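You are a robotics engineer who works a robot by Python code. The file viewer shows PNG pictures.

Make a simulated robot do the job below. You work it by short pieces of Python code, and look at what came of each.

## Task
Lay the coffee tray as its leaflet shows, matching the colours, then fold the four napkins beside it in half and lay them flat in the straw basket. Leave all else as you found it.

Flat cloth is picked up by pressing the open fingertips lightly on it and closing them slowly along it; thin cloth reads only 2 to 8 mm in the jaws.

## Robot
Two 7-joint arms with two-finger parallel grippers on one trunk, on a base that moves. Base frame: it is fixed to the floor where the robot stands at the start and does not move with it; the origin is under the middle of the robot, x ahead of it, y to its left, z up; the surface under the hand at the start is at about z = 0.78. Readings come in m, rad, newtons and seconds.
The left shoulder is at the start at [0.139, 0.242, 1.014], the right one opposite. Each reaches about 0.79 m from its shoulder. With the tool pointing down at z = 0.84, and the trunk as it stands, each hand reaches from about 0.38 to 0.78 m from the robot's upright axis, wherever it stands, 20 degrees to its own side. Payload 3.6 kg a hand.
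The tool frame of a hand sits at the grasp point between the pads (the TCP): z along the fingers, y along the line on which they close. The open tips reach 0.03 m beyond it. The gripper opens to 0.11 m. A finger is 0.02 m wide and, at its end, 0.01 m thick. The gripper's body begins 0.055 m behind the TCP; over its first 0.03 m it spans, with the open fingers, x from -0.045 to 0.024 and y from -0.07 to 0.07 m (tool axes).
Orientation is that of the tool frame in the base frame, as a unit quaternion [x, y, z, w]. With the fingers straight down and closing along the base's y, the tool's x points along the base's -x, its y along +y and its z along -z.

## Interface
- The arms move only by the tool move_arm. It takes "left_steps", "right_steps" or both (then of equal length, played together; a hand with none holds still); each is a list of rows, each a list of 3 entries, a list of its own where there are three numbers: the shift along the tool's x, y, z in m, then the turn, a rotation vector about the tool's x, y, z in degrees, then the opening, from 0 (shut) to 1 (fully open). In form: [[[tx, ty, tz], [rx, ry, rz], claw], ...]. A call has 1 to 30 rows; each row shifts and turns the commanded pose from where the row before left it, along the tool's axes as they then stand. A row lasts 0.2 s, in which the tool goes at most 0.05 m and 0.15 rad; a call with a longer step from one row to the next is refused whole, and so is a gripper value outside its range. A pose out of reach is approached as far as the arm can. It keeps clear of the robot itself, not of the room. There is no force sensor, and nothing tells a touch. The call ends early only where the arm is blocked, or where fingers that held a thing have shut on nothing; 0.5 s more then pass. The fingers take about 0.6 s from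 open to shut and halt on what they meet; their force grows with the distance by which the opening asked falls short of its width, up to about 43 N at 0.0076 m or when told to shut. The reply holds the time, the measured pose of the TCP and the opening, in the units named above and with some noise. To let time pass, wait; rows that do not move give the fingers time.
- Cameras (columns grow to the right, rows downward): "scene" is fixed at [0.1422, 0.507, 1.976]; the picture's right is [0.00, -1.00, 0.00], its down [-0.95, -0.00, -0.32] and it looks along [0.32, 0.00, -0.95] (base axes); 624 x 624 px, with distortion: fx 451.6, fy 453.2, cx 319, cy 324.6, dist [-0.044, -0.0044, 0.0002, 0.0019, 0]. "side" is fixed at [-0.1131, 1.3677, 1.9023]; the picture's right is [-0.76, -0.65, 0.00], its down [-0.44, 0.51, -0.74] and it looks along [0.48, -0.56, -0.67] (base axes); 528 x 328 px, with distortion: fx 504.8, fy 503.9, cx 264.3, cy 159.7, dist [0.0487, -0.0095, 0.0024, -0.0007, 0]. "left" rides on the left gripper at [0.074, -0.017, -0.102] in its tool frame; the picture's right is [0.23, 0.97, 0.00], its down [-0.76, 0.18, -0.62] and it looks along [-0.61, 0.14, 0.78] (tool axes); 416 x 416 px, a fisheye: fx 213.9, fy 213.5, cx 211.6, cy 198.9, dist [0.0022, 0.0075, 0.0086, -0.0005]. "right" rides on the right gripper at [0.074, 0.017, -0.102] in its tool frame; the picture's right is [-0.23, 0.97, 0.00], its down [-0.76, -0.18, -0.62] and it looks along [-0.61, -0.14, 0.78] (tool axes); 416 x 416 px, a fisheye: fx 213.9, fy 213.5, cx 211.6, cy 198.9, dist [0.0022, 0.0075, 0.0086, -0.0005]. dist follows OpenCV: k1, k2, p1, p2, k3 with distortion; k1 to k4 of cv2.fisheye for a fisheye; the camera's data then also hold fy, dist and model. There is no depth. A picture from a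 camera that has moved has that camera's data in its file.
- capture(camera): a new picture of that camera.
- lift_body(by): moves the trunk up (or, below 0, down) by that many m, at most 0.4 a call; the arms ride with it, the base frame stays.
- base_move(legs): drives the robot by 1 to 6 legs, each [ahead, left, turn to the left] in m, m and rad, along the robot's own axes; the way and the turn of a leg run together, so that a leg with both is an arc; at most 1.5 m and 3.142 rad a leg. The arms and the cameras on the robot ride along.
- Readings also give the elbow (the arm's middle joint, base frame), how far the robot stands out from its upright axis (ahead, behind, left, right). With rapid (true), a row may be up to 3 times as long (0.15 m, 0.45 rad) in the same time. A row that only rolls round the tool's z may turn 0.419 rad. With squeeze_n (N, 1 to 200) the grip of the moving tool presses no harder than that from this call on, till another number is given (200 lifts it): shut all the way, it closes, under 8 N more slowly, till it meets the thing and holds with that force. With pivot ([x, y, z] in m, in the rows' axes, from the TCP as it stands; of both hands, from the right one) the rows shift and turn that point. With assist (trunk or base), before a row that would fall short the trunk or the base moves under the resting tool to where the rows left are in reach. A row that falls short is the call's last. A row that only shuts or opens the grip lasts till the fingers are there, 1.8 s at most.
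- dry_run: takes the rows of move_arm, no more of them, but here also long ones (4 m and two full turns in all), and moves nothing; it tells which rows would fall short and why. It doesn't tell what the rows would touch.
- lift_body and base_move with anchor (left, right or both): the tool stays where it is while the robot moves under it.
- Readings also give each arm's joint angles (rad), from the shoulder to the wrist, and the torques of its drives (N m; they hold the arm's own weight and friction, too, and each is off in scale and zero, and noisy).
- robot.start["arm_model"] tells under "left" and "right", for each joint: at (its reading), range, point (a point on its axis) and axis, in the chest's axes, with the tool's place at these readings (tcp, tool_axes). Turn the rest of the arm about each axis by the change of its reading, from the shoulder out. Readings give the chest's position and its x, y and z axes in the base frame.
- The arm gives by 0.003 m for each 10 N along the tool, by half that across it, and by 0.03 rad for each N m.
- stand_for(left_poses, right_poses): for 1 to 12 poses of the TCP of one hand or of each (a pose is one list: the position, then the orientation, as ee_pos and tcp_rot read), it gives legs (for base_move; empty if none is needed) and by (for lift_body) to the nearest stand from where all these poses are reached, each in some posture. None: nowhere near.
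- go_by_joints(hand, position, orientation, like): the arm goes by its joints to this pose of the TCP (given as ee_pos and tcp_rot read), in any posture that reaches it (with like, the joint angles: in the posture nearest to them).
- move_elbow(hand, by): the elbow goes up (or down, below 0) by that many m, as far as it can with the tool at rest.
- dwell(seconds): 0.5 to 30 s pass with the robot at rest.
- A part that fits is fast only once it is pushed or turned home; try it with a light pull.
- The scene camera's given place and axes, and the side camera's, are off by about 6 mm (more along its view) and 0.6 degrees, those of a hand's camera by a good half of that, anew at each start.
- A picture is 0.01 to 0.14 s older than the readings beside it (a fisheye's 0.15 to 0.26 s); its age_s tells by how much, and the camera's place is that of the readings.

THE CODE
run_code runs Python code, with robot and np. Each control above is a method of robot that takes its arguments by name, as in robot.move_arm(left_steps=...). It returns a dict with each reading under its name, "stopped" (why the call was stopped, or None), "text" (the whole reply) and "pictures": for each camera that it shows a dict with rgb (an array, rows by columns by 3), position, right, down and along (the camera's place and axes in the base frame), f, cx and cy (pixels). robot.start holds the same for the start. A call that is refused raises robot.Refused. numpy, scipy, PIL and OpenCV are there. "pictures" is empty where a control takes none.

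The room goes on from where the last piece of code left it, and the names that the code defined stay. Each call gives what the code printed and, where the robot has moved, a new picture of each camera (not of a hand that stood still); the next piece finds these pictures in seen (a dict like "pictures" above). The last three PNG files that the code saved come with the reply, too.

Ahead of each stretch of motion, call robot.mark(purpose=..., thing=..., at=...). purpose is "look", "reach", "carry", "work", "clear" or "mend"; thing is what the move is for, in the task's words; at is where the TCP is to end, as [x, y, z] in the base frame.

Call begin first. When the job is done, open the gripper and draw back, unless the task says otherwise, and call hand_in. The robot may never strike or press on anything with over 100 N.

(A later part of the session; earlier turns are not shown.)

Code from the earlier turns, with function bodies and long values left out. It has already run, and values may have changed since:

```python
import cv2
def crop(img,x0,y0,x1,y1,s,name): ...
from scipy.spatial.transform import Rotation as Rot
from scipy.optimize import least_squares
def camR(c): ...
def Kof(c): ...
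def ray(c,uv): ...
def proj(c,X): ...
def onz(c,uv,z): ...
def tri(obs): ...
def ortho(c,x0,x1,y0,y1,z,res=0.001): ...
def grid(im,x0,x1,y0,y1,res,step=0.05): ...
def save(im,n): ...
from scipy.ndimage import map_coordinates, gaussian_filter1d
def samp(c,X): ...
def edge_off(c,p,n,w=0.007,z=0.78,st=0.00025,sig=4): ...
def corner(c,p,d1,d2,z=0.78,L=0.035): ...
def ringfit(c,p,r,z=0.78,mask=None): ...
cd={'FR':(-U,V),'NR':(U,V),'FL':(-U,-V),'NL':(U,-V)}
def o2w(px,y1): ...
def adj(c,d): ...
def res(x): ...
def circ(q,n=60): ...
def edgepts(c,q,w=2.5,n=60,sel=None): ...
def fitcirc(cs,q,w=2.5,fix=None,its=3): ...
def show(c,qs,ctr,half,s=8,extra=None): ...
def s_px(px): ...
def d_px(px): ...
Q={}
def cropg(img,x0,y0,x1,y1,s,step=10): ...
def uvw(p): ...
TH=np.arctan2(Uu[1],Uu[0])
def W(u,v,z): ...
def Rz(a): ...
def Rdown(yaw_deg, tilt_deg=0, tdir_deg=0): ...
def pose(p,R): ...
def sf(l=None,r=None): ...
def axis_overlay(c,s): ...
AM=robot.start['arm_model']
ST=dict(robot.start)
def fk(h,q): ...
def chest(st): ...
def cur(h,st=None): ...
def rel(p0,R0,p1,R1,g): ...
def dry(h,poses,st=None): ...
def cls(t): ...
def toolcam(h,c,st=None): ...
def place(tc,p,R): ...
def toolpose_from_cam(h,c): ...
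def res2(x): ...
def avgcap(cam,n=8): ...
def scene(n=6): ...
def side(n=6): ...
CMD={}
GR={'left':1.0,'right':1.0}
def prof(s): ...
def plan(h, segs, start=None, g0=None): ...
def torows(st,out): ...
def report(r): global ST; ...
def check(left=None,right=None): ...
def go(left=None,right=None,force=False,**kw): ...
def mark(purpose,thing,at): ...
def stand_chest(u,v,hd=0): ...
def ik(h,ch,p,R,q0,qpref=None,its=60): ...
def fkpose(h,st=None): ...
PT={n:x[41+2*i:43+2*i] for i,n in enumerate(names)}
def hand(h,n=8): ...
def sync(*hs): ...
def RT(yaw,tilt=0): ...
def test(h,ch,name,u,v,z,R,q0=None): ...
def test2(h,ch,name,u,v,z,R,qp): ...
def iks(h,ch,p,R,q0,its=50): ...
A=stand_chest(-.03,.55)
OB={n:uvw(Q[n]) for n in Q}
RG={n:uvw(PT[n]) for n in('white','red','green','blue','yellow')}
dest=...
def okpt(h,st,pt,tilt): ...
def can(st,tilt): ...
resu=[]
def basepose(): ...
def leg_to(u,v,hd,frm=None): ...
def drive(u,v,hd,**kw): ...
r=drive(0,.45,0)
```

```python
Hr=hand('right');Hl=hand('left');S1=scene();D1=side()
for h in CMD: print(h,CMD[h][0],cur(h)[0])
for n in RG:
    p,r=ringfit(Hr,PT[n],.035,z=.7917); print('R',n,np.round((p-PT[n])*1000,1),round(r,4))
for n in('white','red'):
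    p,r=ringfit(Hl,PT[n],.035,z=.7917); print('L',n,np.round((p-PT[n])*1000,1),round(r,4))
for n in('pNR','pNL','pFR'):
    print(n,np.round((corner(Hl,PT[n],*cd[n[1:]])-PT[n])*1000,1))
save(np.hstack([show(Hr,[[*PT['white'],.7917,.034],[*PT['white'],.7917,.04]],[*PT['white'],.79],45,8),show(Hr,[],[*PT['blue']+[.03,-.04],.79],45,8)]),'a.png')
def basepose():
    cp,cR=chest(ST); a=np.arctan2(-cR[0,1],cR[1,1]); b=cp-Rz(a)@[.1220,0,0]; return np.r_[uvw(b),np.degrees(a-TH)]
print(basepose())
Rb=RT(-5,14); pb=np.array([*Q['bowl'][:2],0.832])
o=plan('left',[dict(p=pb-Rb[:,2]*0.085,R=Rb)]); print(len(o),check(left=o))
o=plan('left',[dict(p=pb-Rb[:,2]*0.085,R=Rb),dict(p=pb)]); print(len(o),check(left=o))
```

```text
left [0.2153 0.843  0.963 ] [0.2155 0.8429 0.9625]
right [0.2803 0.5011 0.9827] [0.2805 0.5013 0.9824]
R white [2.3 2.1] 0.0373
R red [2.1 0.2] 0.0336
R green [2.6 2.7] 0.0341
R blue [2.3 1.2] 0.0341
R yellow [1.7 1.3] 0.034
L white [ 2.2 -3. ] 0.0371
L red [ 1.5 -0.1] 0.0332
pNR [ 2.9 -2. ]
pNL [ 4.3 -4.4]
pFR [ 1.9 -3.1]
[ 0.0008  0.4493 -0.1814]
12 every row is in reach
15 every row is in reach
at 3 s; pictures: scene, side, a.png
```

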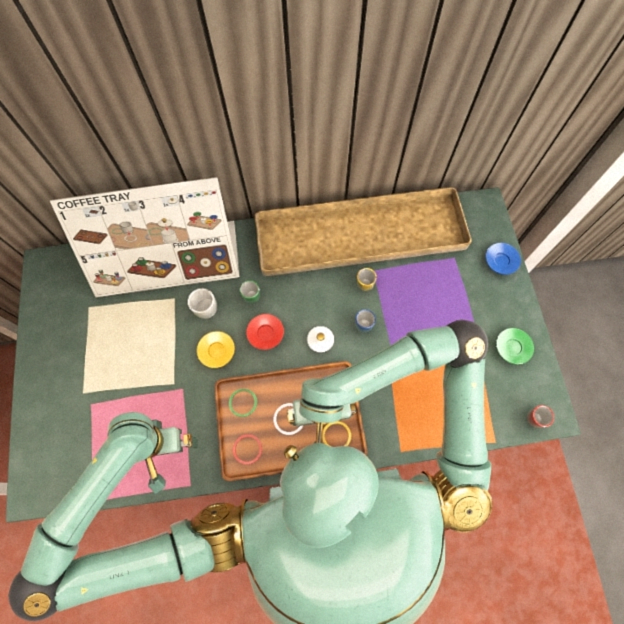

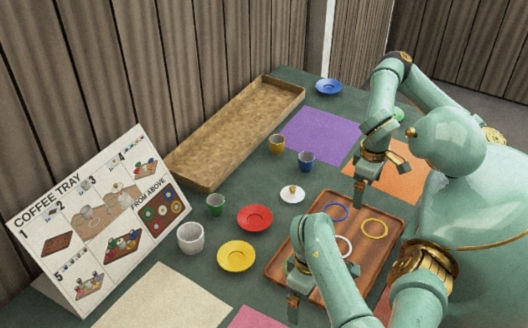

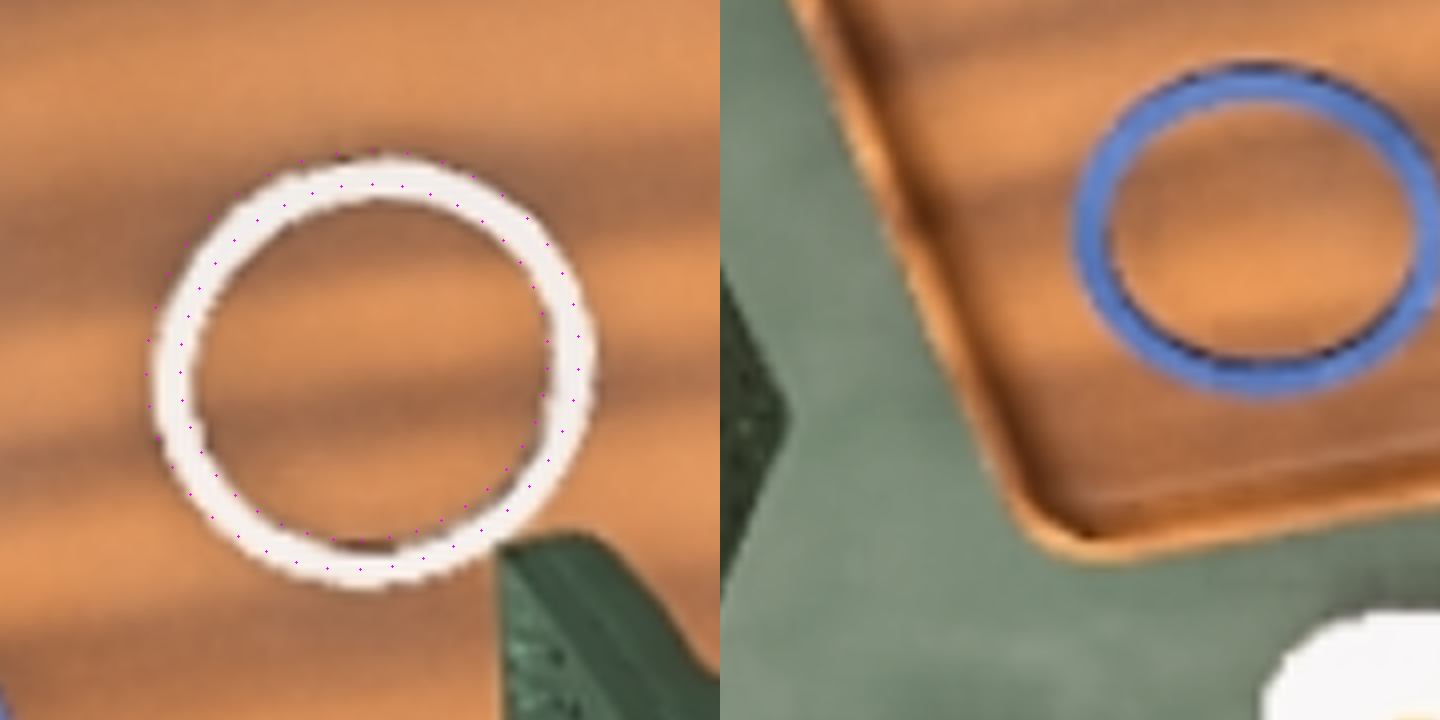

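```python
Rb=RT(-8,11); pb=np.array([*Q['bowl'][:2],0.833])
Rl=RT(-60); pl=np.array([*Q['lid'][:2],0.824])
oL=plan('left',[dict(p=pb-Rb[:,2]*0.06,R=Rb)])
oR=plan('right',[dict(p=pl+[0,0,0.055],R=Rl,g=0.05/0.11,n=len(oL)-.5)])
print(len(oL),len(oR))
mark('reach','sugar bowl and its lid',pb)
r=go(oL,oR)
Hr=hand('right');Hl=hand('left')
for h in CMD: print(h,'fk-cmd',np.round((fkpose(h)[0]-CMD[h][0])*1000,1),np.degrees(Rot.from_matrix(fkpose(h)[1]@CMD[h][1].T).as_rotvec()))
qb,m=fitcirc([Hl],Q['bowl'],w=5,fix={2:Q['bowl'][2]}); print(qb,qb-Q['bowl'],m)
ql,m=fitcirc([Hr],Q['lid'],w=5,fix={2:Q['lid'][2]}); print(ql,ql-Q['lid'],m)
save(np.hstack([show(Hl,[qb],qb[:3],90,4),show(Hr,[ql],ql[:3],90,4)]),'a.png')
```

```text
12 12
t 7.1 stopped None base [-0.0593, 0.4421, 0.14] chest [0.0563, 0.4609, 1.0208]
  left [0.5978 0.8267 0.8922] open 0.1099 q [-0.89  2.56  1.14  1.12  2.33 -1.56  0.79] elb [0.28 0.89 1.09]
  right [0.5155 0.5006 0.8793] open 0.0501 q [ 2.14  0.22 -1.72  1.41 -1.91  1.83 -1.51] elb [0.42 0.23 1.08]
  err left [-0.9 -1.4  0.3] [ 0.09  0.22 -0.1 ]
  err right [0.3 0.3 0.3] [-0.16  0.2   0.22]
left fk-cmd [-1.3 -2.   0.8] [ 0.0095  0.1676 -0.0249]
right fk-cmd [-0.2 -0.6  0.8] [-0.1794  0.1992  0.2719]
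[0.6094 0.8298 0.8371 0.0376] [-0.0007  0.0017  0.      0.0005] 0.0020438460361085695
[0.5174 0.4987 0.7891 0.038 ] [ 0.0022 -0.0016  0.      0.0003] 0.0001186944660515471
at 7 s; pictures: scene, right, left, side, a.png
```

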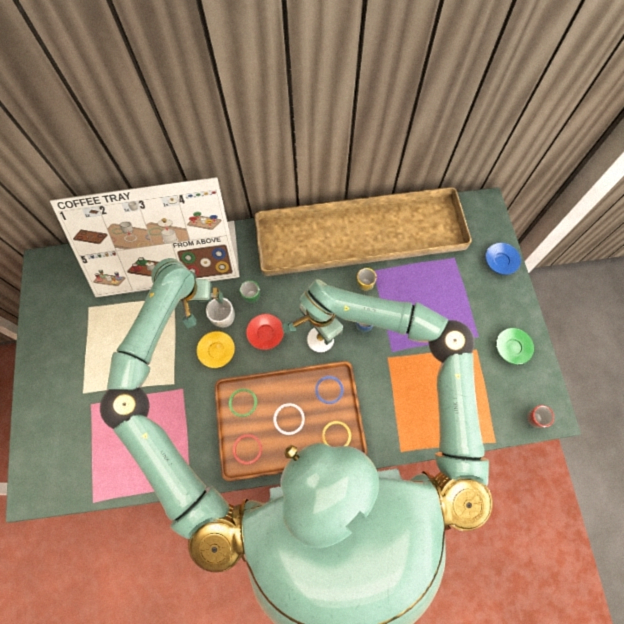

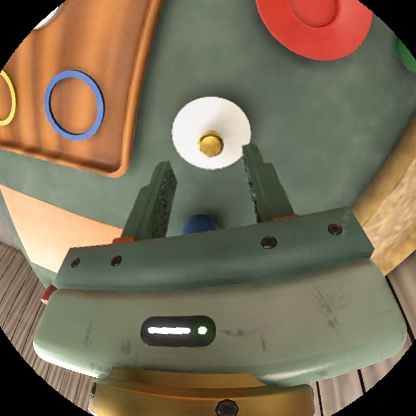

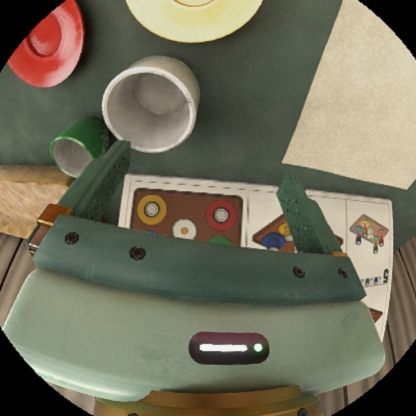

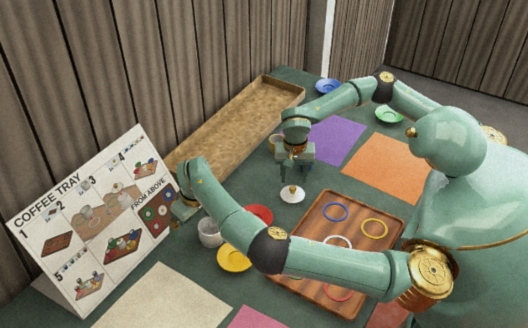

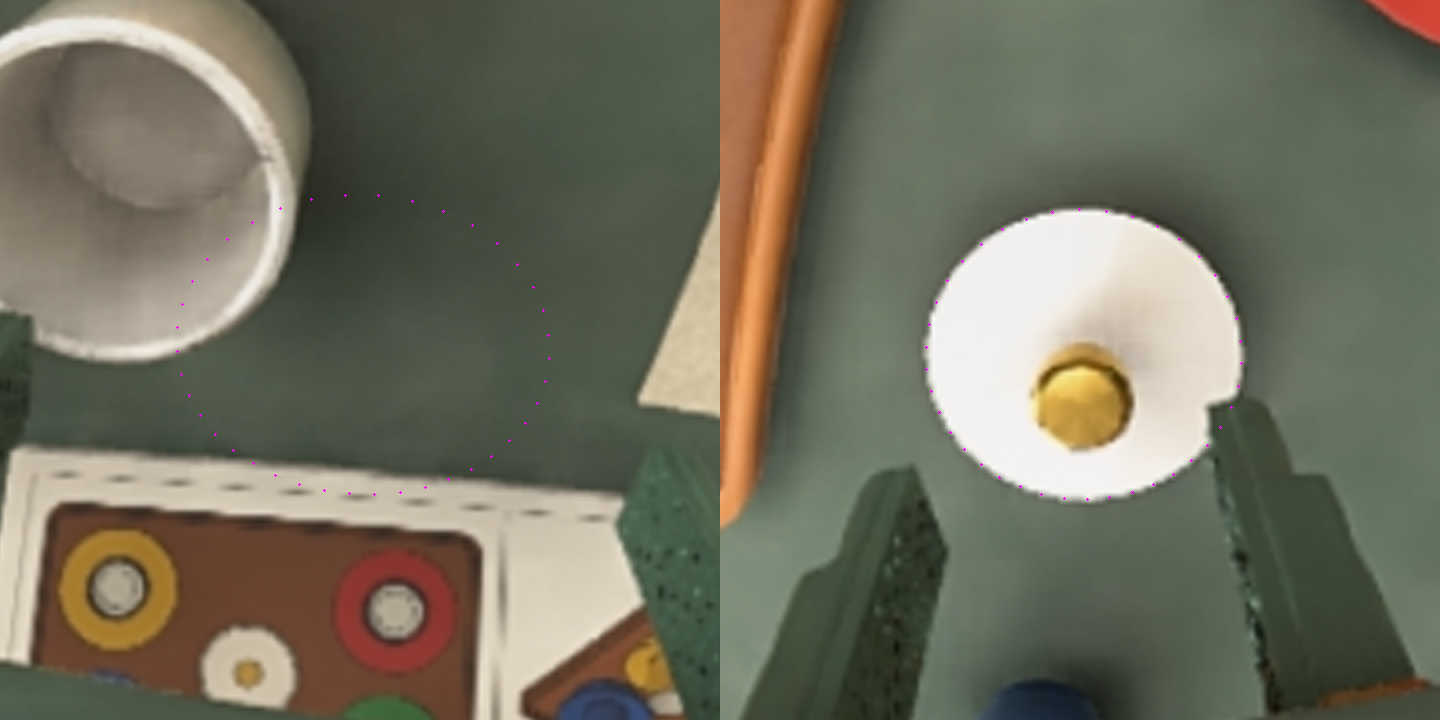

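```python
S2=scene();D2=side()
d=np.abs(S2['rgb'].astype(int)-S1['rgb'].astype(int)).sum(2)
save(np.hstack([cv2.resize(a[160:420,40:320],None,fx=2.6,fy=2.6,interpolation=cv2.INTER_CUBIC) for a in(S1['rgb'],np.clip(np.dstack([d]*3)*3,0,255).astype(np.uint8))]),'a.png')
X=onz(Hl,(149.5,108),0.837)[0]
qb,m=fitcirc([Hl],[*X,.037],w=4,fix={2:.837,3:.0371}); print(qb,m,uvw(qb),qb-Q['bowl'])
qs,m=fitcirc([S2],qb,w=1.5,fix={2:.837,3:.0371}); print(qs,m)
save(np.hstack([show(Hl,[qb],qb[:3],70,5),show(S2,[qs],qs[:3],35,10)]),'b.png')
print(r['text'])
```

```text
[0.5848 0.7744 0.837  0.0362] 0.00016618308053320194 [0.6909 0.6814] [-0.0254 -0.0538 -0.0001 -0.0009]
[0.583  0.7752 0.837  0.0371] 0.0004892182198016522
t: 7.1
left_ee_pos: [0.5978, 0.8267, 0.8922]
left_tcp_rot: [-0.002, 0.996, 0.001, 0.094]
left_opening: 0.1099
left_joint angles: [-0.894, 2.557, 1.138, 1.117, 2.325, -1.555, 0.787]
left_joint torques: [18.76, 1.65, 6.48, -2.94, 0.0, 0.07, -0.04]
left_elbow: [0.2789, 0.889, 1.094]
right_ee_pos: [0.5155, 0.5006, 0.8793]
right_tcp_rot: [0.434, 0.901, -0.002, -0.001]
right_opening: 0.0501
right_joint angles: [2.14, 0.215, -1.723, 1.41, -1.906, 1.829, -1.508]
right_joint torques: [15.73, 1.19, 6.76, -1.3, 0.11, -0.04, 0.22]
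right_elbow: [0.4151, 0.23, 1.0811]
left joints allow a turn about the tool's z of: [3.84, -2.094]
right joints allow a turn about the tool's z of: [4.887, -1.396]
trunk travel left (down, up): [-0.134, 0.629]
robot x, y, heading: [-0.0593, 0.4421, 0.14]
stands out: [0.74, 0.28, 0.46, 0.35]
chest position: [0.0563, 0.4609, 1.0208]
chest axes: [[0.9332, 0.1336, -0.3335], [-0.1418, 0.9899, -0.0001], [0.3301, 0.0474, 0.9428]]
at 7 s; pictures: a.png, b.png
```

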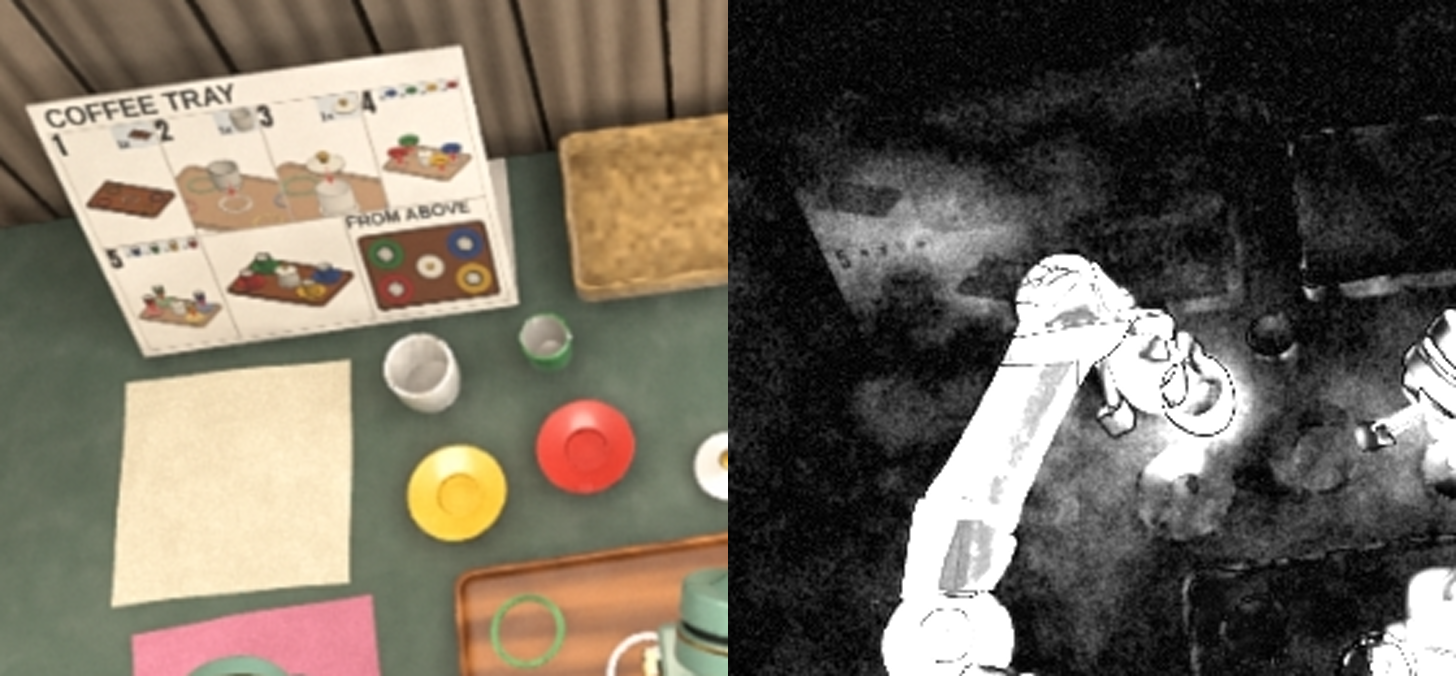

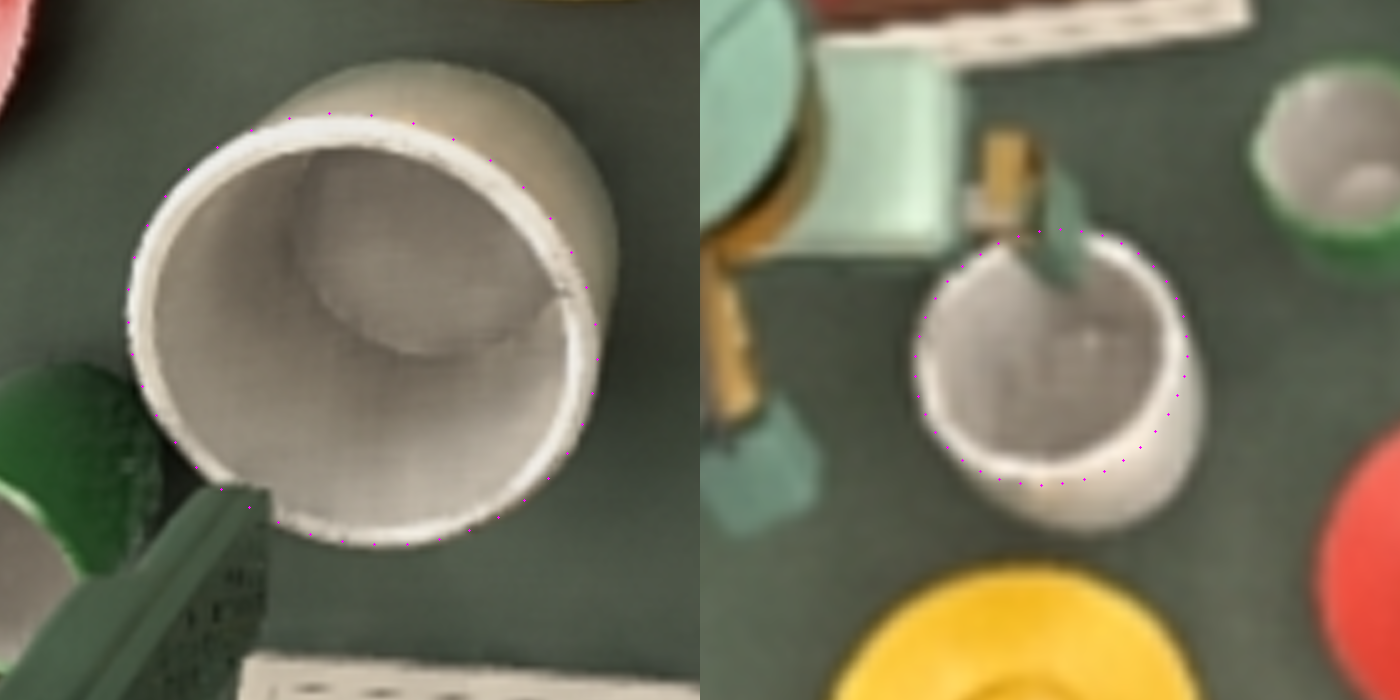

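```python
Q['bowl']=np.array([.5840,.7748,.837,.0371])
ch=chest(ST); q0=np.array(ST['left_joint angles'])
Rb=RT(-25,0); pb=np.array([*Q['bowl'][:2],0.833])
q1,e,el=iks('left',ch,pb+[0,0,.085],Rb,np.array([2.1,.4,-1.75,1.2,2,-1.7,1.]));print(q1,e,el)
def wfk(h,q,ch=None):
    cp,cR=ch or chest(ST); p,R,pts,_=fk(h,q); return cp+cR@p,cR@R,cp+pts@cR.T
def jpath(h,qa,qb,n=11):
    P=[wfk(h,qa+(qb-qa)*s) for s in np.linspace(0,1,n)]; a,b=P[0][0],P[-1][0]; d=(b-a)/np.linalg.norm(b-a)
    for p,R,pts in P: print('  ',np.round(uvw(p),3),round(p[2],3),'tilt',round(np.degrees(np.arccos(-R[2,2]))),'dev',round(np.linalg.norm((p-a)-d*np.clip((p-a)@d,0,np.linalg.norm(b-a))),3),'elbow',np.round(uvw(pts[3]),2),round(pts[3][2],2))
qv,e,el=iks('left',ch,W(.40,.86,.97),RT(-10),np.array([.7,1.57,-.3,2.2,2.5,-1.8,1.]));print(qv,e,el)
def cost(qv):
    r=[]
    for qa,qb in((q0,qv),(qv,q1)):
        P=[wfk('left',qa+(qb-qa)*s) for s in np.linspace(0,1,7)]; a,b=P[0][0],P[-1][0]
        for s,(p,R,_) in zip(np.linspace(0,1,7),P): r+=list((p-(a+(b-a)*s))*2)+[max(0,.93-p[2])*5,(1+R[2,2])*1]
    p,R,_=wfk('left',qv); r+=[(p[2]-.97)*3,(qv[1]-1.57)*1,*(R[:,2]-[0,0,-1])*.5,(qv[6]-1)*.1]
    return np.array(r)
rg=np.array(AM['left']['range'])
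f=least_squares(cost,np.array([.6,1.57,-.3,2.1,2.4,-1.7,1.]),bounds=(rg[:,0]+.15,rg[:,1]-.15)); qv=f.x; print(qv)
jpath('left',q0,qv); print(); jpath('left',qv,q1)
```

```text
[ 2.1603  0.4547 -1.75    0.9832  2.4617 -2.0095  0.7498] 4.546599219900394e-16 [0.3065 0.853  1.0819]
[ 0.5711  2.2828 -0.1726  2.1309  2.691  -1.5664  0.6138] 3.0067170019161525e-16 [-0.0116  0.9371  1.2158]
[ 0.8402  1.6621  0.2031  2.3633  2.7123 -2.2786  1.0005]
   [0.711 0.731] 0.893 tilt 11 dev 0.0 elbow [0.41 0.84] 1.09
   [0.685 0.767] 0.943 tilt 12 dev 0.046 elbow [0.38 0.86] 1.13
   [0.651 0.8  ] 0.983 tilt 13 dev 0.079 elbow [0.34 0.89] 1.15
   [0.611 0.828] 1.012 tilt 14 dev 0.1 elbow [0.3  0.91] 1.17
   [0.57  0.849] 1.03 tilt 14 dev 0.108 elbow [0.26 0.93] 1.17
   [0.529 0.862] 1.039 tilt 14 dev 0.105 elbow [0.23 0.95] 1.17
   [0.491 0.867] 1.04 tilt 14 dev 0.094 elbow [0.2  0.96] 1.16
   [0.457 0.864] 1.035 tilt 14 dev 0.075 elbow [0.17 0.98] 1.14
   [0.429 0.854] 1.026 tilt 14 dev 0.053 elbow [0.15 0.99] 1.11
   [0.406 0.839] 1.017 tilt 16 dev 0.027 elbow [0.15 0.99] 1.08
   [0.387 0.82 ] 1.007 tilt 18 dev 0.0 elbow [0.15 1.  ] 1.06

   [0.387 0.82 ] 1.007 tilt 18 dev 0.0 elbow [0.15 1.  ] 1.06
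   [0.417 0.824] 0.994 tilt 17 dev 0.017 elbow [0.17 1.  ] 1.02
   [0.45  0.821] 0.976 tilt 21 dev 0.031 elbow [0.2 1. ] 1.0
   [0.485 0.808] 0.957 tilt 25 dev 0.038 elbow [0.23 0.99] 0.98
   [0.52  0.786] 0.937 tilt 28 dev 0.04 elbow [0.27 0.97] 0.97
   [0.553 0.758] 0.919 tilt 29 dev 0.041 elbow [0.31 0.95] 0.97
   [0.583 0.728] 0.904 tilt 28 dev 0.043 elbow [0.34 0.93] 0.97
   [0.61  0.702] 0.893 tilt 25 dev 0.047 elbow [0.37 0.9 ] 0.99
   [0.636 0.684] 0.889 tilt 19 dev 0.046 elbow [0.4  0.87] 1.02
   [0.663 0.677] 0.895 tilt 10 dev 0.032 elbow [0.42 0.83] 1.05
code21:10: RuntimeWarning: invalid value encountered in arccos
  for p,R,pts in P: print('  ',np.round(uvw(p),3),round(p[2],3),'tilt',round(np.degrees(np.arccos(-R[2,2]))),'dev',round(np.linalg.norm((p-a)-d*np.clip((p-a)@d,0,np.linalg.norm(b-a))),3),'elbow',np.round(uvw(pts[3]),2),round(pts[3][2],2))
Traceback (most recent call last):
  File "code21", line 21, in <module>
    jpath('left',q0,qv); print(); jpath('left',qv,q1)
                                  ~~~~~^^^^^^^^^^^^^^
  File "code21", line 10, in jpath
    for p,R,pts in P: print('  ',np.round(uvw(p),3),round(p[2],3),'tilt',round(np.degrees(np.arccos(-R[2,2]))),'dev',round(np.linalg.norm((p-a)-d*np.clip((p-a)@d,0,np.linalg.norm(b-a))),3),'elbow',np.round(uvw(pts[3]),2),round(pts[3][2],2))
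                                                                         ~~~~~^^^^^^^^^^^^^^^^^^^^^^^^^^^^^^^^
ValueError: cannot convert float NaN to integer
at 7 s; pictures: none, as the robot has not moved
```

```python
def jpath(h,qa,qb,n=11):
    P=[wfk(h,qa+(qb-qa)*s) for s in np.linspace(0,1,n)]; a,b=P[0][0],P[-1][0]; d=(b-a)/np.linalg.norm(b-a)
    for p,R,pts in P: print('  ',np.round(uvw(p),3),round(p[2],3),'tilt',round(np.degrees(np.arccos(min(1,-R[2,2])))),'dev',round(np.linalg.norm((p-a)-d*np.clip((p-a)@d,0,np.linalg.norm(b-a))),3),'elbow',np.round(uvw(pts[3]),2),round(pts[3][2],2))
for q2 in(1.15,1.0):
    def cost(qv):
        r=[]
        P=[wfk('left',q0+(qv-q0)*s) for s in np.linspace(0,1,7)]; a,b=P[0][0],P[-1][0]
        for s,(p,R,_) in zip(np.linspace(0,1,7),P): r+=list((p-(a+(b-a)*s))*2)+[max(0,.93-p[2])*5,(1+R[2,2])*.5]
        p,R,_=P[-1]; r+=[(p[2]-.96)*5,(qv[1]-q2)*5,*(R[:,2]-[0,0,-1])*2,(qv[6]-1)*.2,(qv[0]-2)*.3]
        return np.array(r)
    f=least_squares(cost,np.array([1.8,q2,-1.3,2.1,2.4,-1.7,1.]),bounds=(rg[:,0]+.15,rg[:,1]-.15)); qv=f.x; print(qv)
    jpath('left',q0,qv); R=wfk('left',qv)[1]; print(np.degrees(np.arctan2(-R[1,0],-R[0,0])-TH))
    if q2==1.15: qvA=qv
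```

```text
[ 1.6042  1.167  -0.7979  2.3633  2.7123 -2.4083  0.9998]
   [0.711 0.731] 0.893 tilt 11 dev 0.0 elbow [0.41 0.84] 1.09
   [0.676 0.816] 0.953 tilt 13 dev 0.103 elbow [0.36 0.88] 1.14
   [0.623 0.887] 0.991 tilt 14 dev 0.182 elbow [0.3  0.91] 1.16
   [0.563 0.936] 1.003 tilt 13 dev 0.231 elbow [0.25 0.94] 1.16
   [0.508 0.959] 0.991 tilt 9 dev 0.248 elbow [0.2  0.97] 1.14
   [0.469 0.954] 0.965 tilt 5 dev 0.238 elbow [0.17 0.99] 1.11
   [0.447 0.925] 0.938 tilt 6 dev 0.206 elbow [0.16 1.  ] 1.07
   [0.438 0.879] 0.919 tilt 10 dev 0.16 elbow [0.17 1.  ] 1.03
   [0.434 0.822] 0.913 tilt 12 dev 0.105 elbow [0.2 1. ] 1.0
   [0.428 0.766] 0.918 tilt 10 dev 0.049 elbow [0.24 0.99] 0.98
   [0.417 0.718] 0.929 tilt 7 dev 0.0 elbow [0.28 0.97] 0.99
-63.76408420260467
[ 2.1687  1.003  -1.3531  2.3633  2.7123 -2.1472  0.9995]
   [0.711 0.731] 0.893 tilt 11 dev 0.0 elbow [0.41 0.84] 1.09
   [0.675 0.834] 0.967 tilt 15 dev 0.13 elbow [0.35 0.88] 1.15
   [0.613 0.917] 1.008 tilt 17 dev 0.23 elbow [0.28 0.92] 1.17
   [0.546 0.968] 1.011 tilt 14 dev 0.287 elbow [0.22 0.95] 1.16
   [0.496 0.98 ] 0.984 tilt 11 dev 0.299 elbow [0.17 0.98] 1.13
   [0.47  0.952] 0.949 tilt 14 dev 0.272 elbow [0.15 1.  ] 1.08
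   [0.464 0.893] 0.923 tilt 19 dev 0.215 elbow [0.16 1.  ] 1.04
   [0.463 0.818] 0.918 tilt 23 dev 0.143 elbow [0.2 1. ] 1.0
   [0.452 0.743] 0.927 tilt 22 dev 0.073 elbow [0.24 0.99] 1.0
   [0.428 0.686] 0.94 tilt 15 dev 0.022 elbow [0.29 0.96] 1.02
   [0.399 0.657] 0.948 tilt 2 dev 0.0 elbow [0.33 0.94] 1.07
-66.62925888260995
at 7 s; pictures: none, as the robot has not moved
```

```python
qv=np.array([0.84,1.60,0.10,2.36,2.70,-2.2,1.0])
q1,e,el=iks('left',ch,pb+[0,0,.125],Rb,np.array([2.1,.4,-1.6,1.2,2,-1.7,1.]));print(q1,e,el)
jpath('left',q0,qv,6); print(); jpath('left',qv,q1)
def gj(h,q):
    p,R,_=wfk(h,q); r=robot.go_by_joints(hand=h,position=[float(a) for a in p],orientation=[float(a) for a in Rot.from_matrix(R).as_quat()],like=[float(a) for a in q])
    report(r); sync(h); return r
zs=[wfk('left',qv+(q1-qv)*s)[0][2] for s in np.linspace(0,1,21)]; print(min(zs))
if min(zs)>0.905:
    mark('mend','sugar bowl',pb+[0,0,.125])
    r=gj('left',qv)
    jpath('left',np.array(ST['left_joint angles']),q1)
```

```text
[ 2.1615  0.4263 -1.6     0.9099  2.4904 -2.2107  0.8442] 1.822408789996845e-16 [0.3097 0.8446 1.0872]
   [0.711 0.731] 0.893 tilt 11 dev 0.0 elbow [0.41 0.84] 1.09
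   [0.65  0.808] 0.976 tilt 13 dev 0.089 elbow [0.34 0.89] 1.15
   [0.568 0.86 ] 1.015 tilt 13 dev 0.123 elbow [0.26 0.93] 1.17
   [0.49  0.873] 1.015 tilt 11 dev 0.109 elbow [0.19 0.97] 1.15
   [0.43  0.849] 0.996 tilt 10 dev 0.062 elbow [0.16 0.99] 1.09
   [0.389 0.802] 0.975 tilt 13 dev 0.0 elbow [0.16 1.  ] 1.04

   [0.389 0.802] 0.975 tilt 13 dev 0.0 elbow [0.16 1.  ] 1.04
   [0.422 0.807] 0.969 tilt 17 dev 0.018 elbow [0.18 1.  ] 1.01
   [0.456 0.805] 0.958 tilt 22 dev 0.032 elbow [0.21 0.99] 0.98
   [0.492 0.796] 0.945 tilt 26 dev 0.041 elbow [0.25 0.98] 0.97
   [0.527 0.778] 0.932 tilt 28 dev 0.047 elbow [0.28 0.96] 0.96
   [0.561 0.755] 0.92 tilt 29 dev 0.05 elbow [0.32 0.94] 0.96
   [0.591 0.73 ] 0.913 tilt 27 dev 0.052 elbow [0.35 0.92] 0.97
   [0.619 0.707] 0.91 tilt 23 dev 0.052 elbow [0.38 0.89] 0.99
   [0.644 0.69 ] 0.914 tilt 17 dev 0.047 elbow [0.41 0.86] 1.02
   [0.668 0.681] 0.929 tilt 10 dev 0.031 elbow [0.42 0.82] 1.05
   [0.69  0.682] 0.958 tilt 0 dev 0.0 elbow [0.43 0.79] 1.09
0.909737861333735
t 10.5 stopped None base [-0.0593, 0.4421, 0.142] chest [0.0565, 0.461, 1.0204]
  left [0.269  0.8493 0.9754] open 0.1099 q [ 0.86  1.66  0.05  2.36  2.67 -2.11  0.93] elb [0.01 1.01 1.05]
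  right [0.5152 0.5008 0.8796] open 0.0501 q [ 2.15  0.22 -1.73  1.41 -1.9   1.82 -1.5 ] elb [0.41 0.23 1.08]
   [0.389 0.801] 0.976 tilt 13 dev 0.0 elbow [0.15 1.  ] 1.05
   [0.422 0.808] 0.97 tilt 17 dev 0.019 elbow [0.17 1.  ] 1.02
   [0.456 0.809] 0.959 tilt 22 dev 0.035 elbow [0.2 1. ] 0.99
   [0.492 0.801] 0.946 tilt 26 dev 0.045 elbow [0.24 0.99] 0.97
   [0.528 0.784] 0.932 tilt 29 dev 0.051 elbow [0.27 0.97] 0.96
   [0.562 0.762] 0.92 tilt 29 dev 0.053 elbow [0.31 0.95] 0.97
   [0.592 0.737] 0.912 tilt 27 dev 0.054 elbow [0.35 0.92] 0.98
   [0.62  0.713] 0.909 tilt 23 dev 0.053 elbow [0.38 0.89] 0.99
   [0.645 0.694] 0.913 tilt 17 dev 0.047 elbow [0.4  0.86] 1.02
   [0.669 0.684] 0.928 tilt 10 dev 0.031 elbow [0.42 0.83] 1.05
   [0.69  0.682] 0.957 tilt 0 dev 0.0 elbow [0.43 0.79] 1.09
at 11 s; pictures: scene, left, side
```

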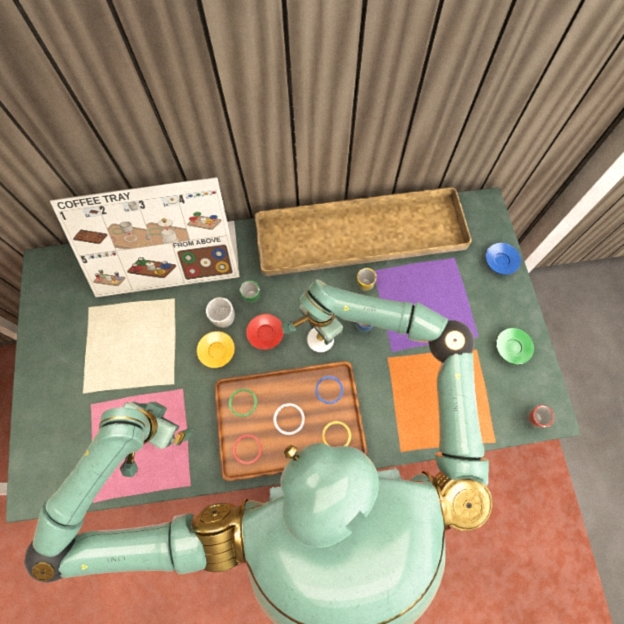

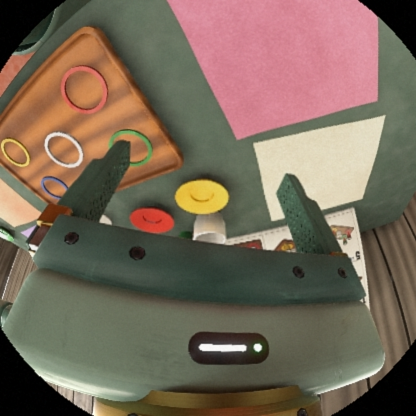

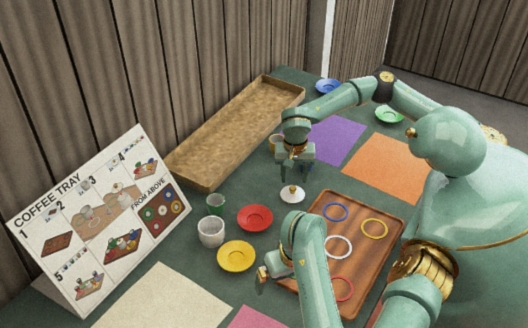

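```python
qa=np.array(ST['left_joint angles'])
q1,e,el=iks('left',ch,pb+[-.03,0,.145],Rb,np.array([2.1,.4,-1.6,1.2,2,-1.7,1.]));print(q1,e,el)
jpath('left',qa,q1)
zs=[wfk('left',qa+(q1-qa)*s)[0][2] for s in np.linspace(0,1,21)]
if min(zs)>.92:
    mark('reach','sugar bowl',pb)
    r=gj('left',q1)
    Hl=hand('left')
    qb,m=fitcirc([Hl],Q['bowl'],w=4,fix={2:.837}); print(qb,m,qb-Q['bowl'])
    save(show(Hl,[qb],qb[:3],70,6),'a.png')
```

```text
[ 2.2128  0.5277 -1.6     1.1073  2.5641 -2.2557  0.9752] 4.597531214506175e-16 [0.2902 0.8716 1.0983]
   [0.389 0.801] 0.976 tilt 13 dev 0.0 elbow [0.15 1.  ] 1.05
   [0.417 0.806] 0.971 tilt 17 dev 0.017 elbow [0.17 1.  ] 1.02
   [0.447 0.805] 0.962 tilt 21 dev 0.03 elbow [0.2 1. ] 1.0
   [0.478 0.797] 0.952 tilt 24 dev 0.04 elbow [0.23 0.99] 0.98
   [0.51  0.782] 0.943 tilt 26 dev 0.045 elbow [0.27 0.97] 0.97
   [0.54  0.761] 0.935 tilt 27 dev 0.047 elbow [0.3  0.96] 0.97
   [0.569 0.738] 0.931 tilt 25 dev 0.047 elbow [0.33 0.93] 0.99
   [0.595 0.716] 0.931 tilt 22 dev 0.046 elbow [0.36 0.91] 1.0
   [0.618 0.699] 0.938 tilt 16 dev 0.04 elbow [0.39 0.88] 1.03
   [0.64  0.689] 0.952 tilt 9 dev 0.026 elbow [0.41 0.85] 1.06
   [0.661 0.686] 0.977 tilt 0 dev 0.0 elbow [0.41 0.82] 1.1
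t 13.4 stopped None base [-0.0593, 0.4421, 0.142] chest [0.0564, 0.4611, 1.0208]
  left [0.5542 0.7751 0.9779] open 0.1099 q [ 2.22  0.53 -1.6   1.11  2.57 -2.26  0.97] elb [0.29 0.87 1.1 ]
  right [0.515  0.5004 0.8798] open 0.0501 q [ 2.15  0.22 -1.73  1.41 -1.9   1.82 -1.5 ] elb [0.41 0.23 1.08]
[0.5896 0.7715 0.837  0.0345] 0.00043498627643716314 [ 0.0056 -0.0033  0.     -0.0026]
at 13 s; pictures: scene, left, side, a.png
```

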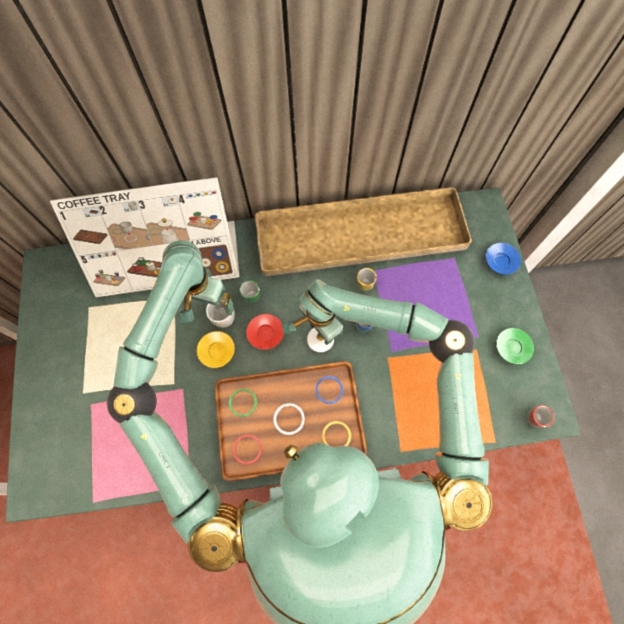

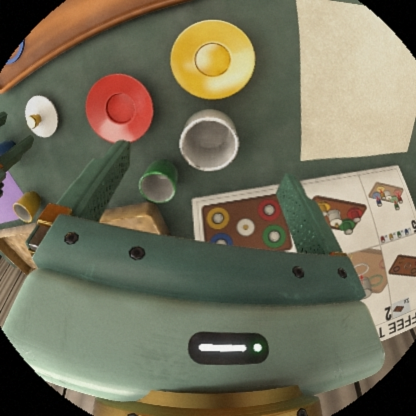

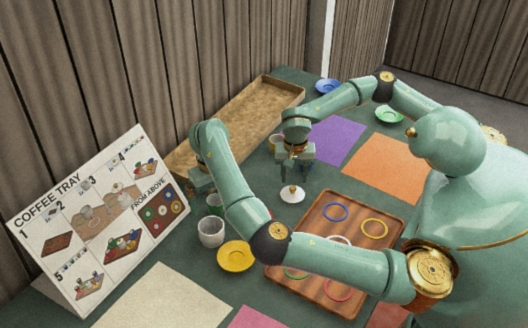

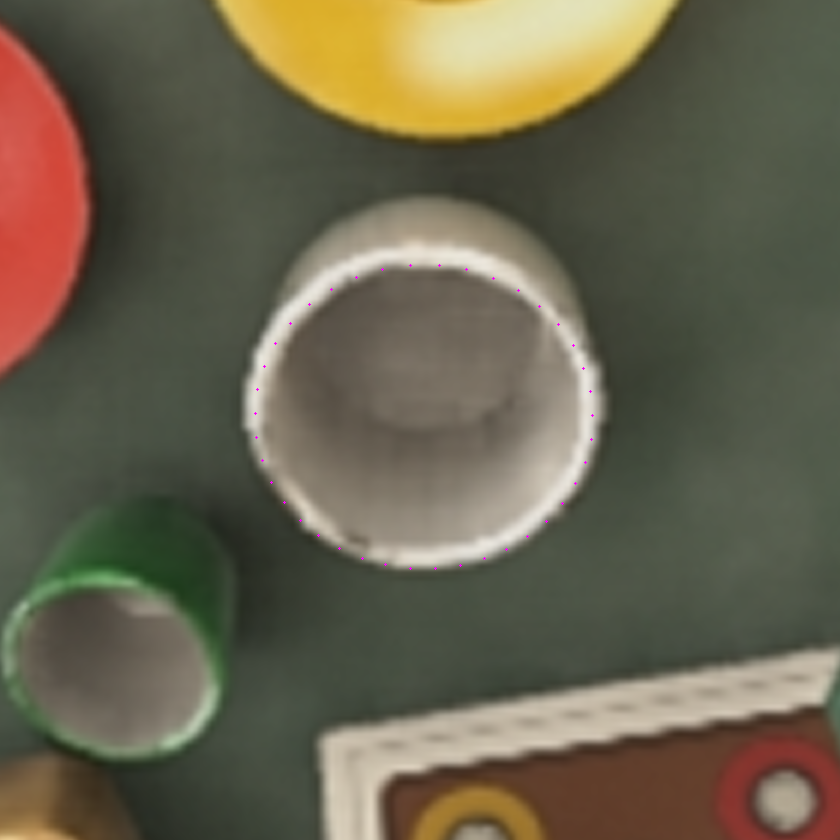

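```python
def ridgefit(c,q,w=0.005,fn=lambda col:col.sum(1),fixr=False,its=3,mode='ridge',n=48,ret=False):
    q=np.array(q,float)
    for it in range(its):
        pts=[]
        for a in np.linspace(0,2*np.pi,n,endpoint=False):
            nn=np.array([np.cos(a),np.sin(a)]); s=np.arange(q[3]-w,q[3]+w,.0001)
            g=fn(samp(c,np.c_[q[0]+s*nn[0],q[1]+s*nn[1],np.full(len(s),q[2])]))
            if mode=='ridge': g=gaussian_filter1d(g,5,mode='nearest'); g=g-g.min()
            elif mode=='fall': g=-gaussian_filter1d(g,5,order=1,mode='nearest')
            else: g=gaussian_filter1d(g,5,order=1,mode='nearest')
            j=np.argmax(g)
            if g[j]<=0: continue
            m=(g>.75*g[j])&(abs(s-s[j])<.003); pts.append(q[:2]+nn*(s[m]*g[m]).sum()/g[m].sum())
        pts=np.array(pts)
        f=least_squares(lambda p:np.r_[np.linalg.norm(pts-p[:2],axis=1)-p[2],(p[2]-q[3])*(50 if fixr else 0)],[q[0],q[1],q[3]],loss='cauchy',f_scale=.0004)
        q=np.array([f.x[0],f.x[1],q[2],f.x[2]])
    return q,round(float(np.median(abs(f.fun))),5)
qb,m=ridgefit(Hl,qb); print(qb,m)
qb2,m=ridgefit(Hl,qb+[0,0,0,.002],w=.003,mode='fall'); print(qb2,m)
for n in('ys','rs'): q,m=fitcirc([Hl],Q[n],w=5,fix={2:.8}); print(n,q,q-Q[n],m)
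Hr=hand('right'); ql,m=fitcirc([Hr],ql,w=3,fix={2:.7891}); print(ql,m)
pb=np.array([*qb[:2],0.834]); pl=np.array([*ql[:2],0.826])
oL=plan('left',[dict(p=pb+[0,0,.06],R=Rb,g=.10/.11),dict(p=pb,v=.03,ov=1.5)])
oR=plan('right',[dict(p=pl,R=Rl,g=.04/.11,n=len(oL)-.5)])
mark('reach','sugar bowl and its lid',pb)
r=go(oL,oR)
```

```text
[0.5867 0.7712 0.837  0.0338] 0.00033
[0.5874 0.7714 0.837  0.0362] 0.00023
ys [0.4866 0.7832 0.8    0.0513] [ 0.0037 -0.003  -0.0009 -0.0003] 7.133873867470886e-05
rs [0.5359 0.6497 0.8    0.0512] [ 0.0022 -0.0032 -0.     -0.0004] 0.00016430676556056928
[0.5182 0.4988 0.7891 0.0381] 0.00011686405151976886
t 15.0 stopped None base [-0.0593, 0.4421, 0.142] chest [0.0564, 0.4609, 1.0208]
  left [0.5865 0.771  0.8326] open 0.0989 q [ 1.91  0.48 -1.54  1.04  2.19 -1.95  0.76] elb [0.31 0.86 1.02]
  right [0.5179 0.4989 0.8276] open 0.0407 q [ 2.05  0.22 -1.76  1.43 -1.94  1.72 -1.44] elb [0.42 0.23 1.05]
  err left [-0.2 -0.2 -1.4] [-0.02 -0.11  0.22]
  err right [-0.3  0.1  1.6] [ 0.21 -0.1   0.07]
at 15 s; pictures: scene, right, left, side
```

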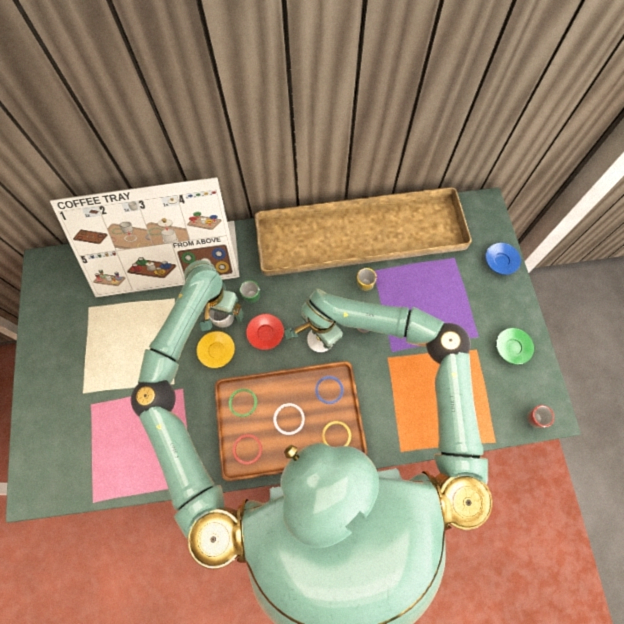

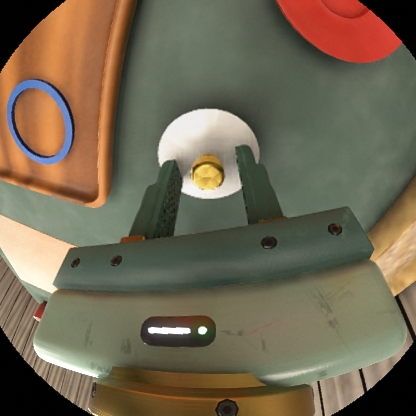

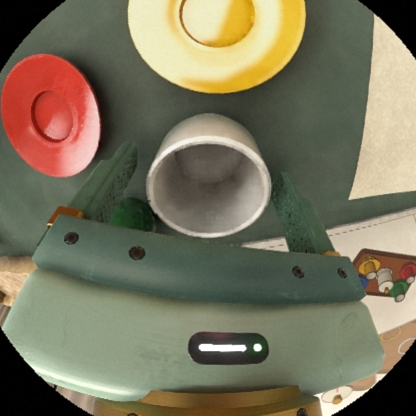

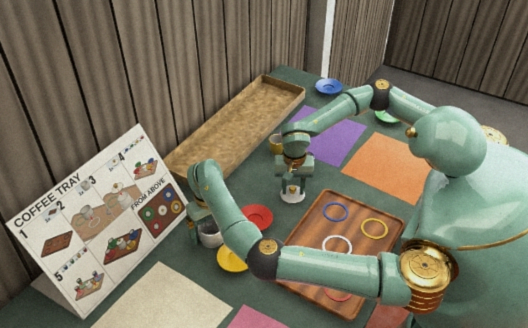

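```python
def grip(hs,g,n=1,**kw):
    r=robot.move_arm(**{h+'_steps':[[[0,0,0],[0,0,0],float(g)]]*n for h in hs},**kw)
    for h in hs: GR[h]=g
    report(r); return r
r=grip(['left','right'],0,squeeze_n=16)
Hl=hand('left');Hr=hand('right')
for z in(.835,.837,.839,.841):
    q,m=ridgefit(Hl,[*qb[:2],z,.0365],w=.003,mode='fall'); print(q,m,Hl['tR'].T@(q[:3]-Hl['tp']))
qb,m=ridgefit(Hl,[*qb[:2],.838,.0365],w=.003,mode='fall')
q,m=fitcirc([Hr],ql,w=4,fix={2:.7891}); print(q,m,Hr['tR'].T@(q[:3]-Hr['tp'])); ql=q
save(np.hstack([show(Hl,[qb],qb[:3],90,4),show(Hr,[ql],ql[:3],90,4)]),'a.png')
```

```text
t 17.7 stopped None base [-0.0593, 0.4421, 0.142] chest [0.0562, 0.4611, 1.0208]
  left [0.5866 0.771  0.8323] open 0.0706 q [ 1.91  0.48 -1.54  1.03  2.19 -1.95  0.76] elb [0.31 0.86 1.01]
  right [0.5175 0.4988 0.8296] open 0.0207 q [ 2.05  0.22 -1.76  1.43 -1.94  1.73 -1.44] elb [0.42 0.23 1.05]
[0.587  0.7711 0.835  0.0367] 0.00025 [-0.0007  0.0003 -0.0027]
[0.5854 0.7712 0.837  0.036 ] 0.00025 [ 0.0008 -0.     -0.0047]
[0.5839 0.7713 0.839  0.0352] 0.00025 [ 0.0023 -0.0004 -0.0067]
[0.5859 0.7703 0.841  0.038 ] 0.0007 [ 0.0001 -0.0007 -0.0087]
[0.5172 0.4981 0.7891 0.0381] 0.0001422421252562575 [-0.0002 -0.0006  0.0411]
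at 18 s; pictures: scene, right, left, side, a.png
```

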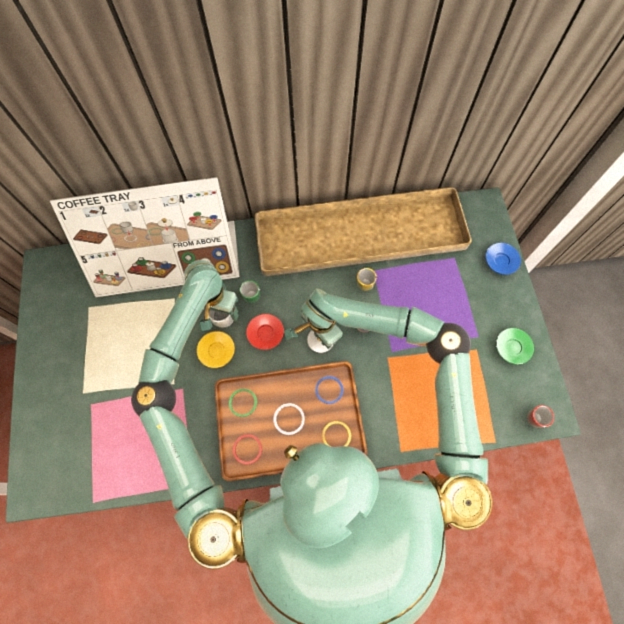

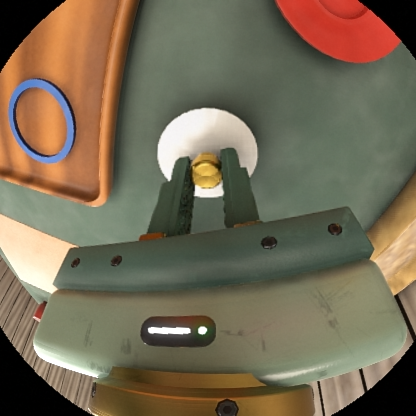

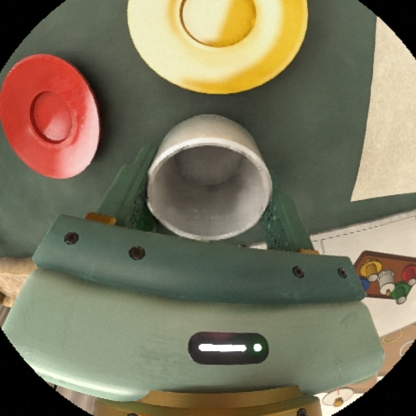

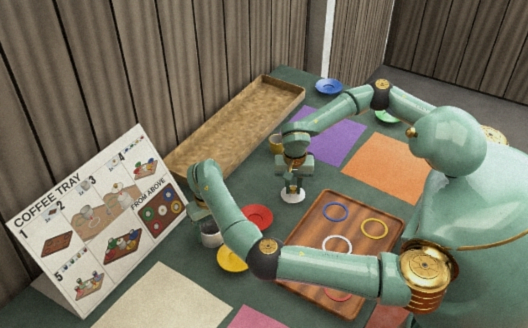

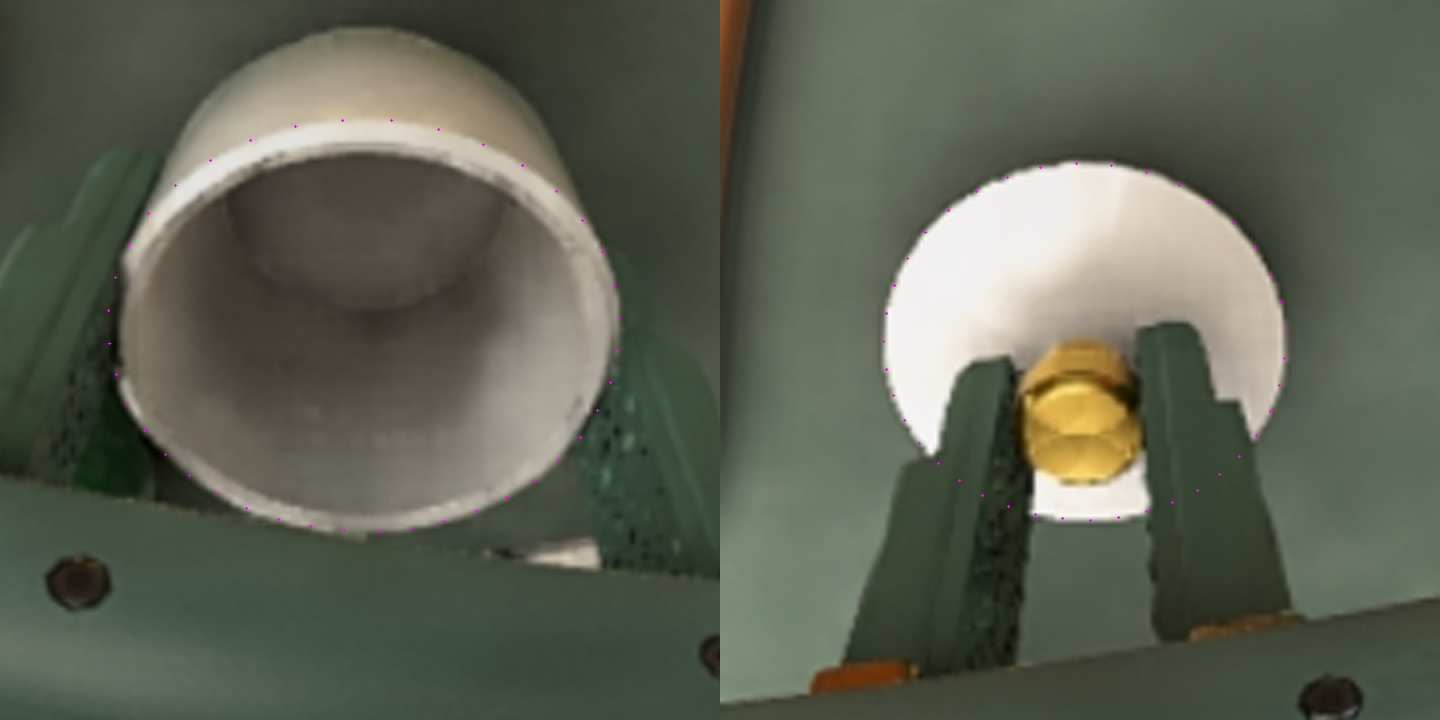

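```python
zb_pick=fkpose('left')[0][2]; zl_pick=fkpose('right')[0][2]; print(zb_pick,zl_pick)
pw=np.array([*PT['white'],zb_pick+.009])
p0=CMD['left'][0]; hov=pw-Rb[:,0]*0.022+[0,0,.04]
oL=plan('left',[dict(p=p0+[0,0,.065],v=.035),dict(p=W(.46,.655,.899),ov=1.5),dict(p=hov,ov=3.5)])
oR=plan('right',[dict(p=CMD['right'][0]+[0,0,.06],n=5)])
mark('carry','sugar bowl',pw)
r=go(oL,oR)
Hl=hand('left')
save(show(Hl,[[*PT['white'],.7917,.034],[*PT['white'],.7917,.0405]],[*PT['white'],.79],90,6),'a.png')
```

```text
0.8322590231323728 0.8302012580316425
t 21.2 stopped None base [-0.0593, 0.4421, 0.142] chest [0.0565, 0.4609, 1.0207]
  left [0.32   0.5755 0.8807] open 0.0706 q [ 2.22  0.49 -1.66  2.25  2.36 -1.74  1.83] elb [0.3  0.86 1.1 ]
  right [0.5175 0.4987 0.8866] open 0.0207 q [ 2.17  0.22 -1.74  1.41 -1.88  1.82 -1.51] elb [0.41 0.23 1.09]
  err left [ 1.3 -1.  -0.6] [-0.18  0.37  0.34]
  err right [-0.7 -0.1  0.6] [-0.05 -0.1   0.12]
at 21 s; pictures: scene, right, left, side, a.png
```

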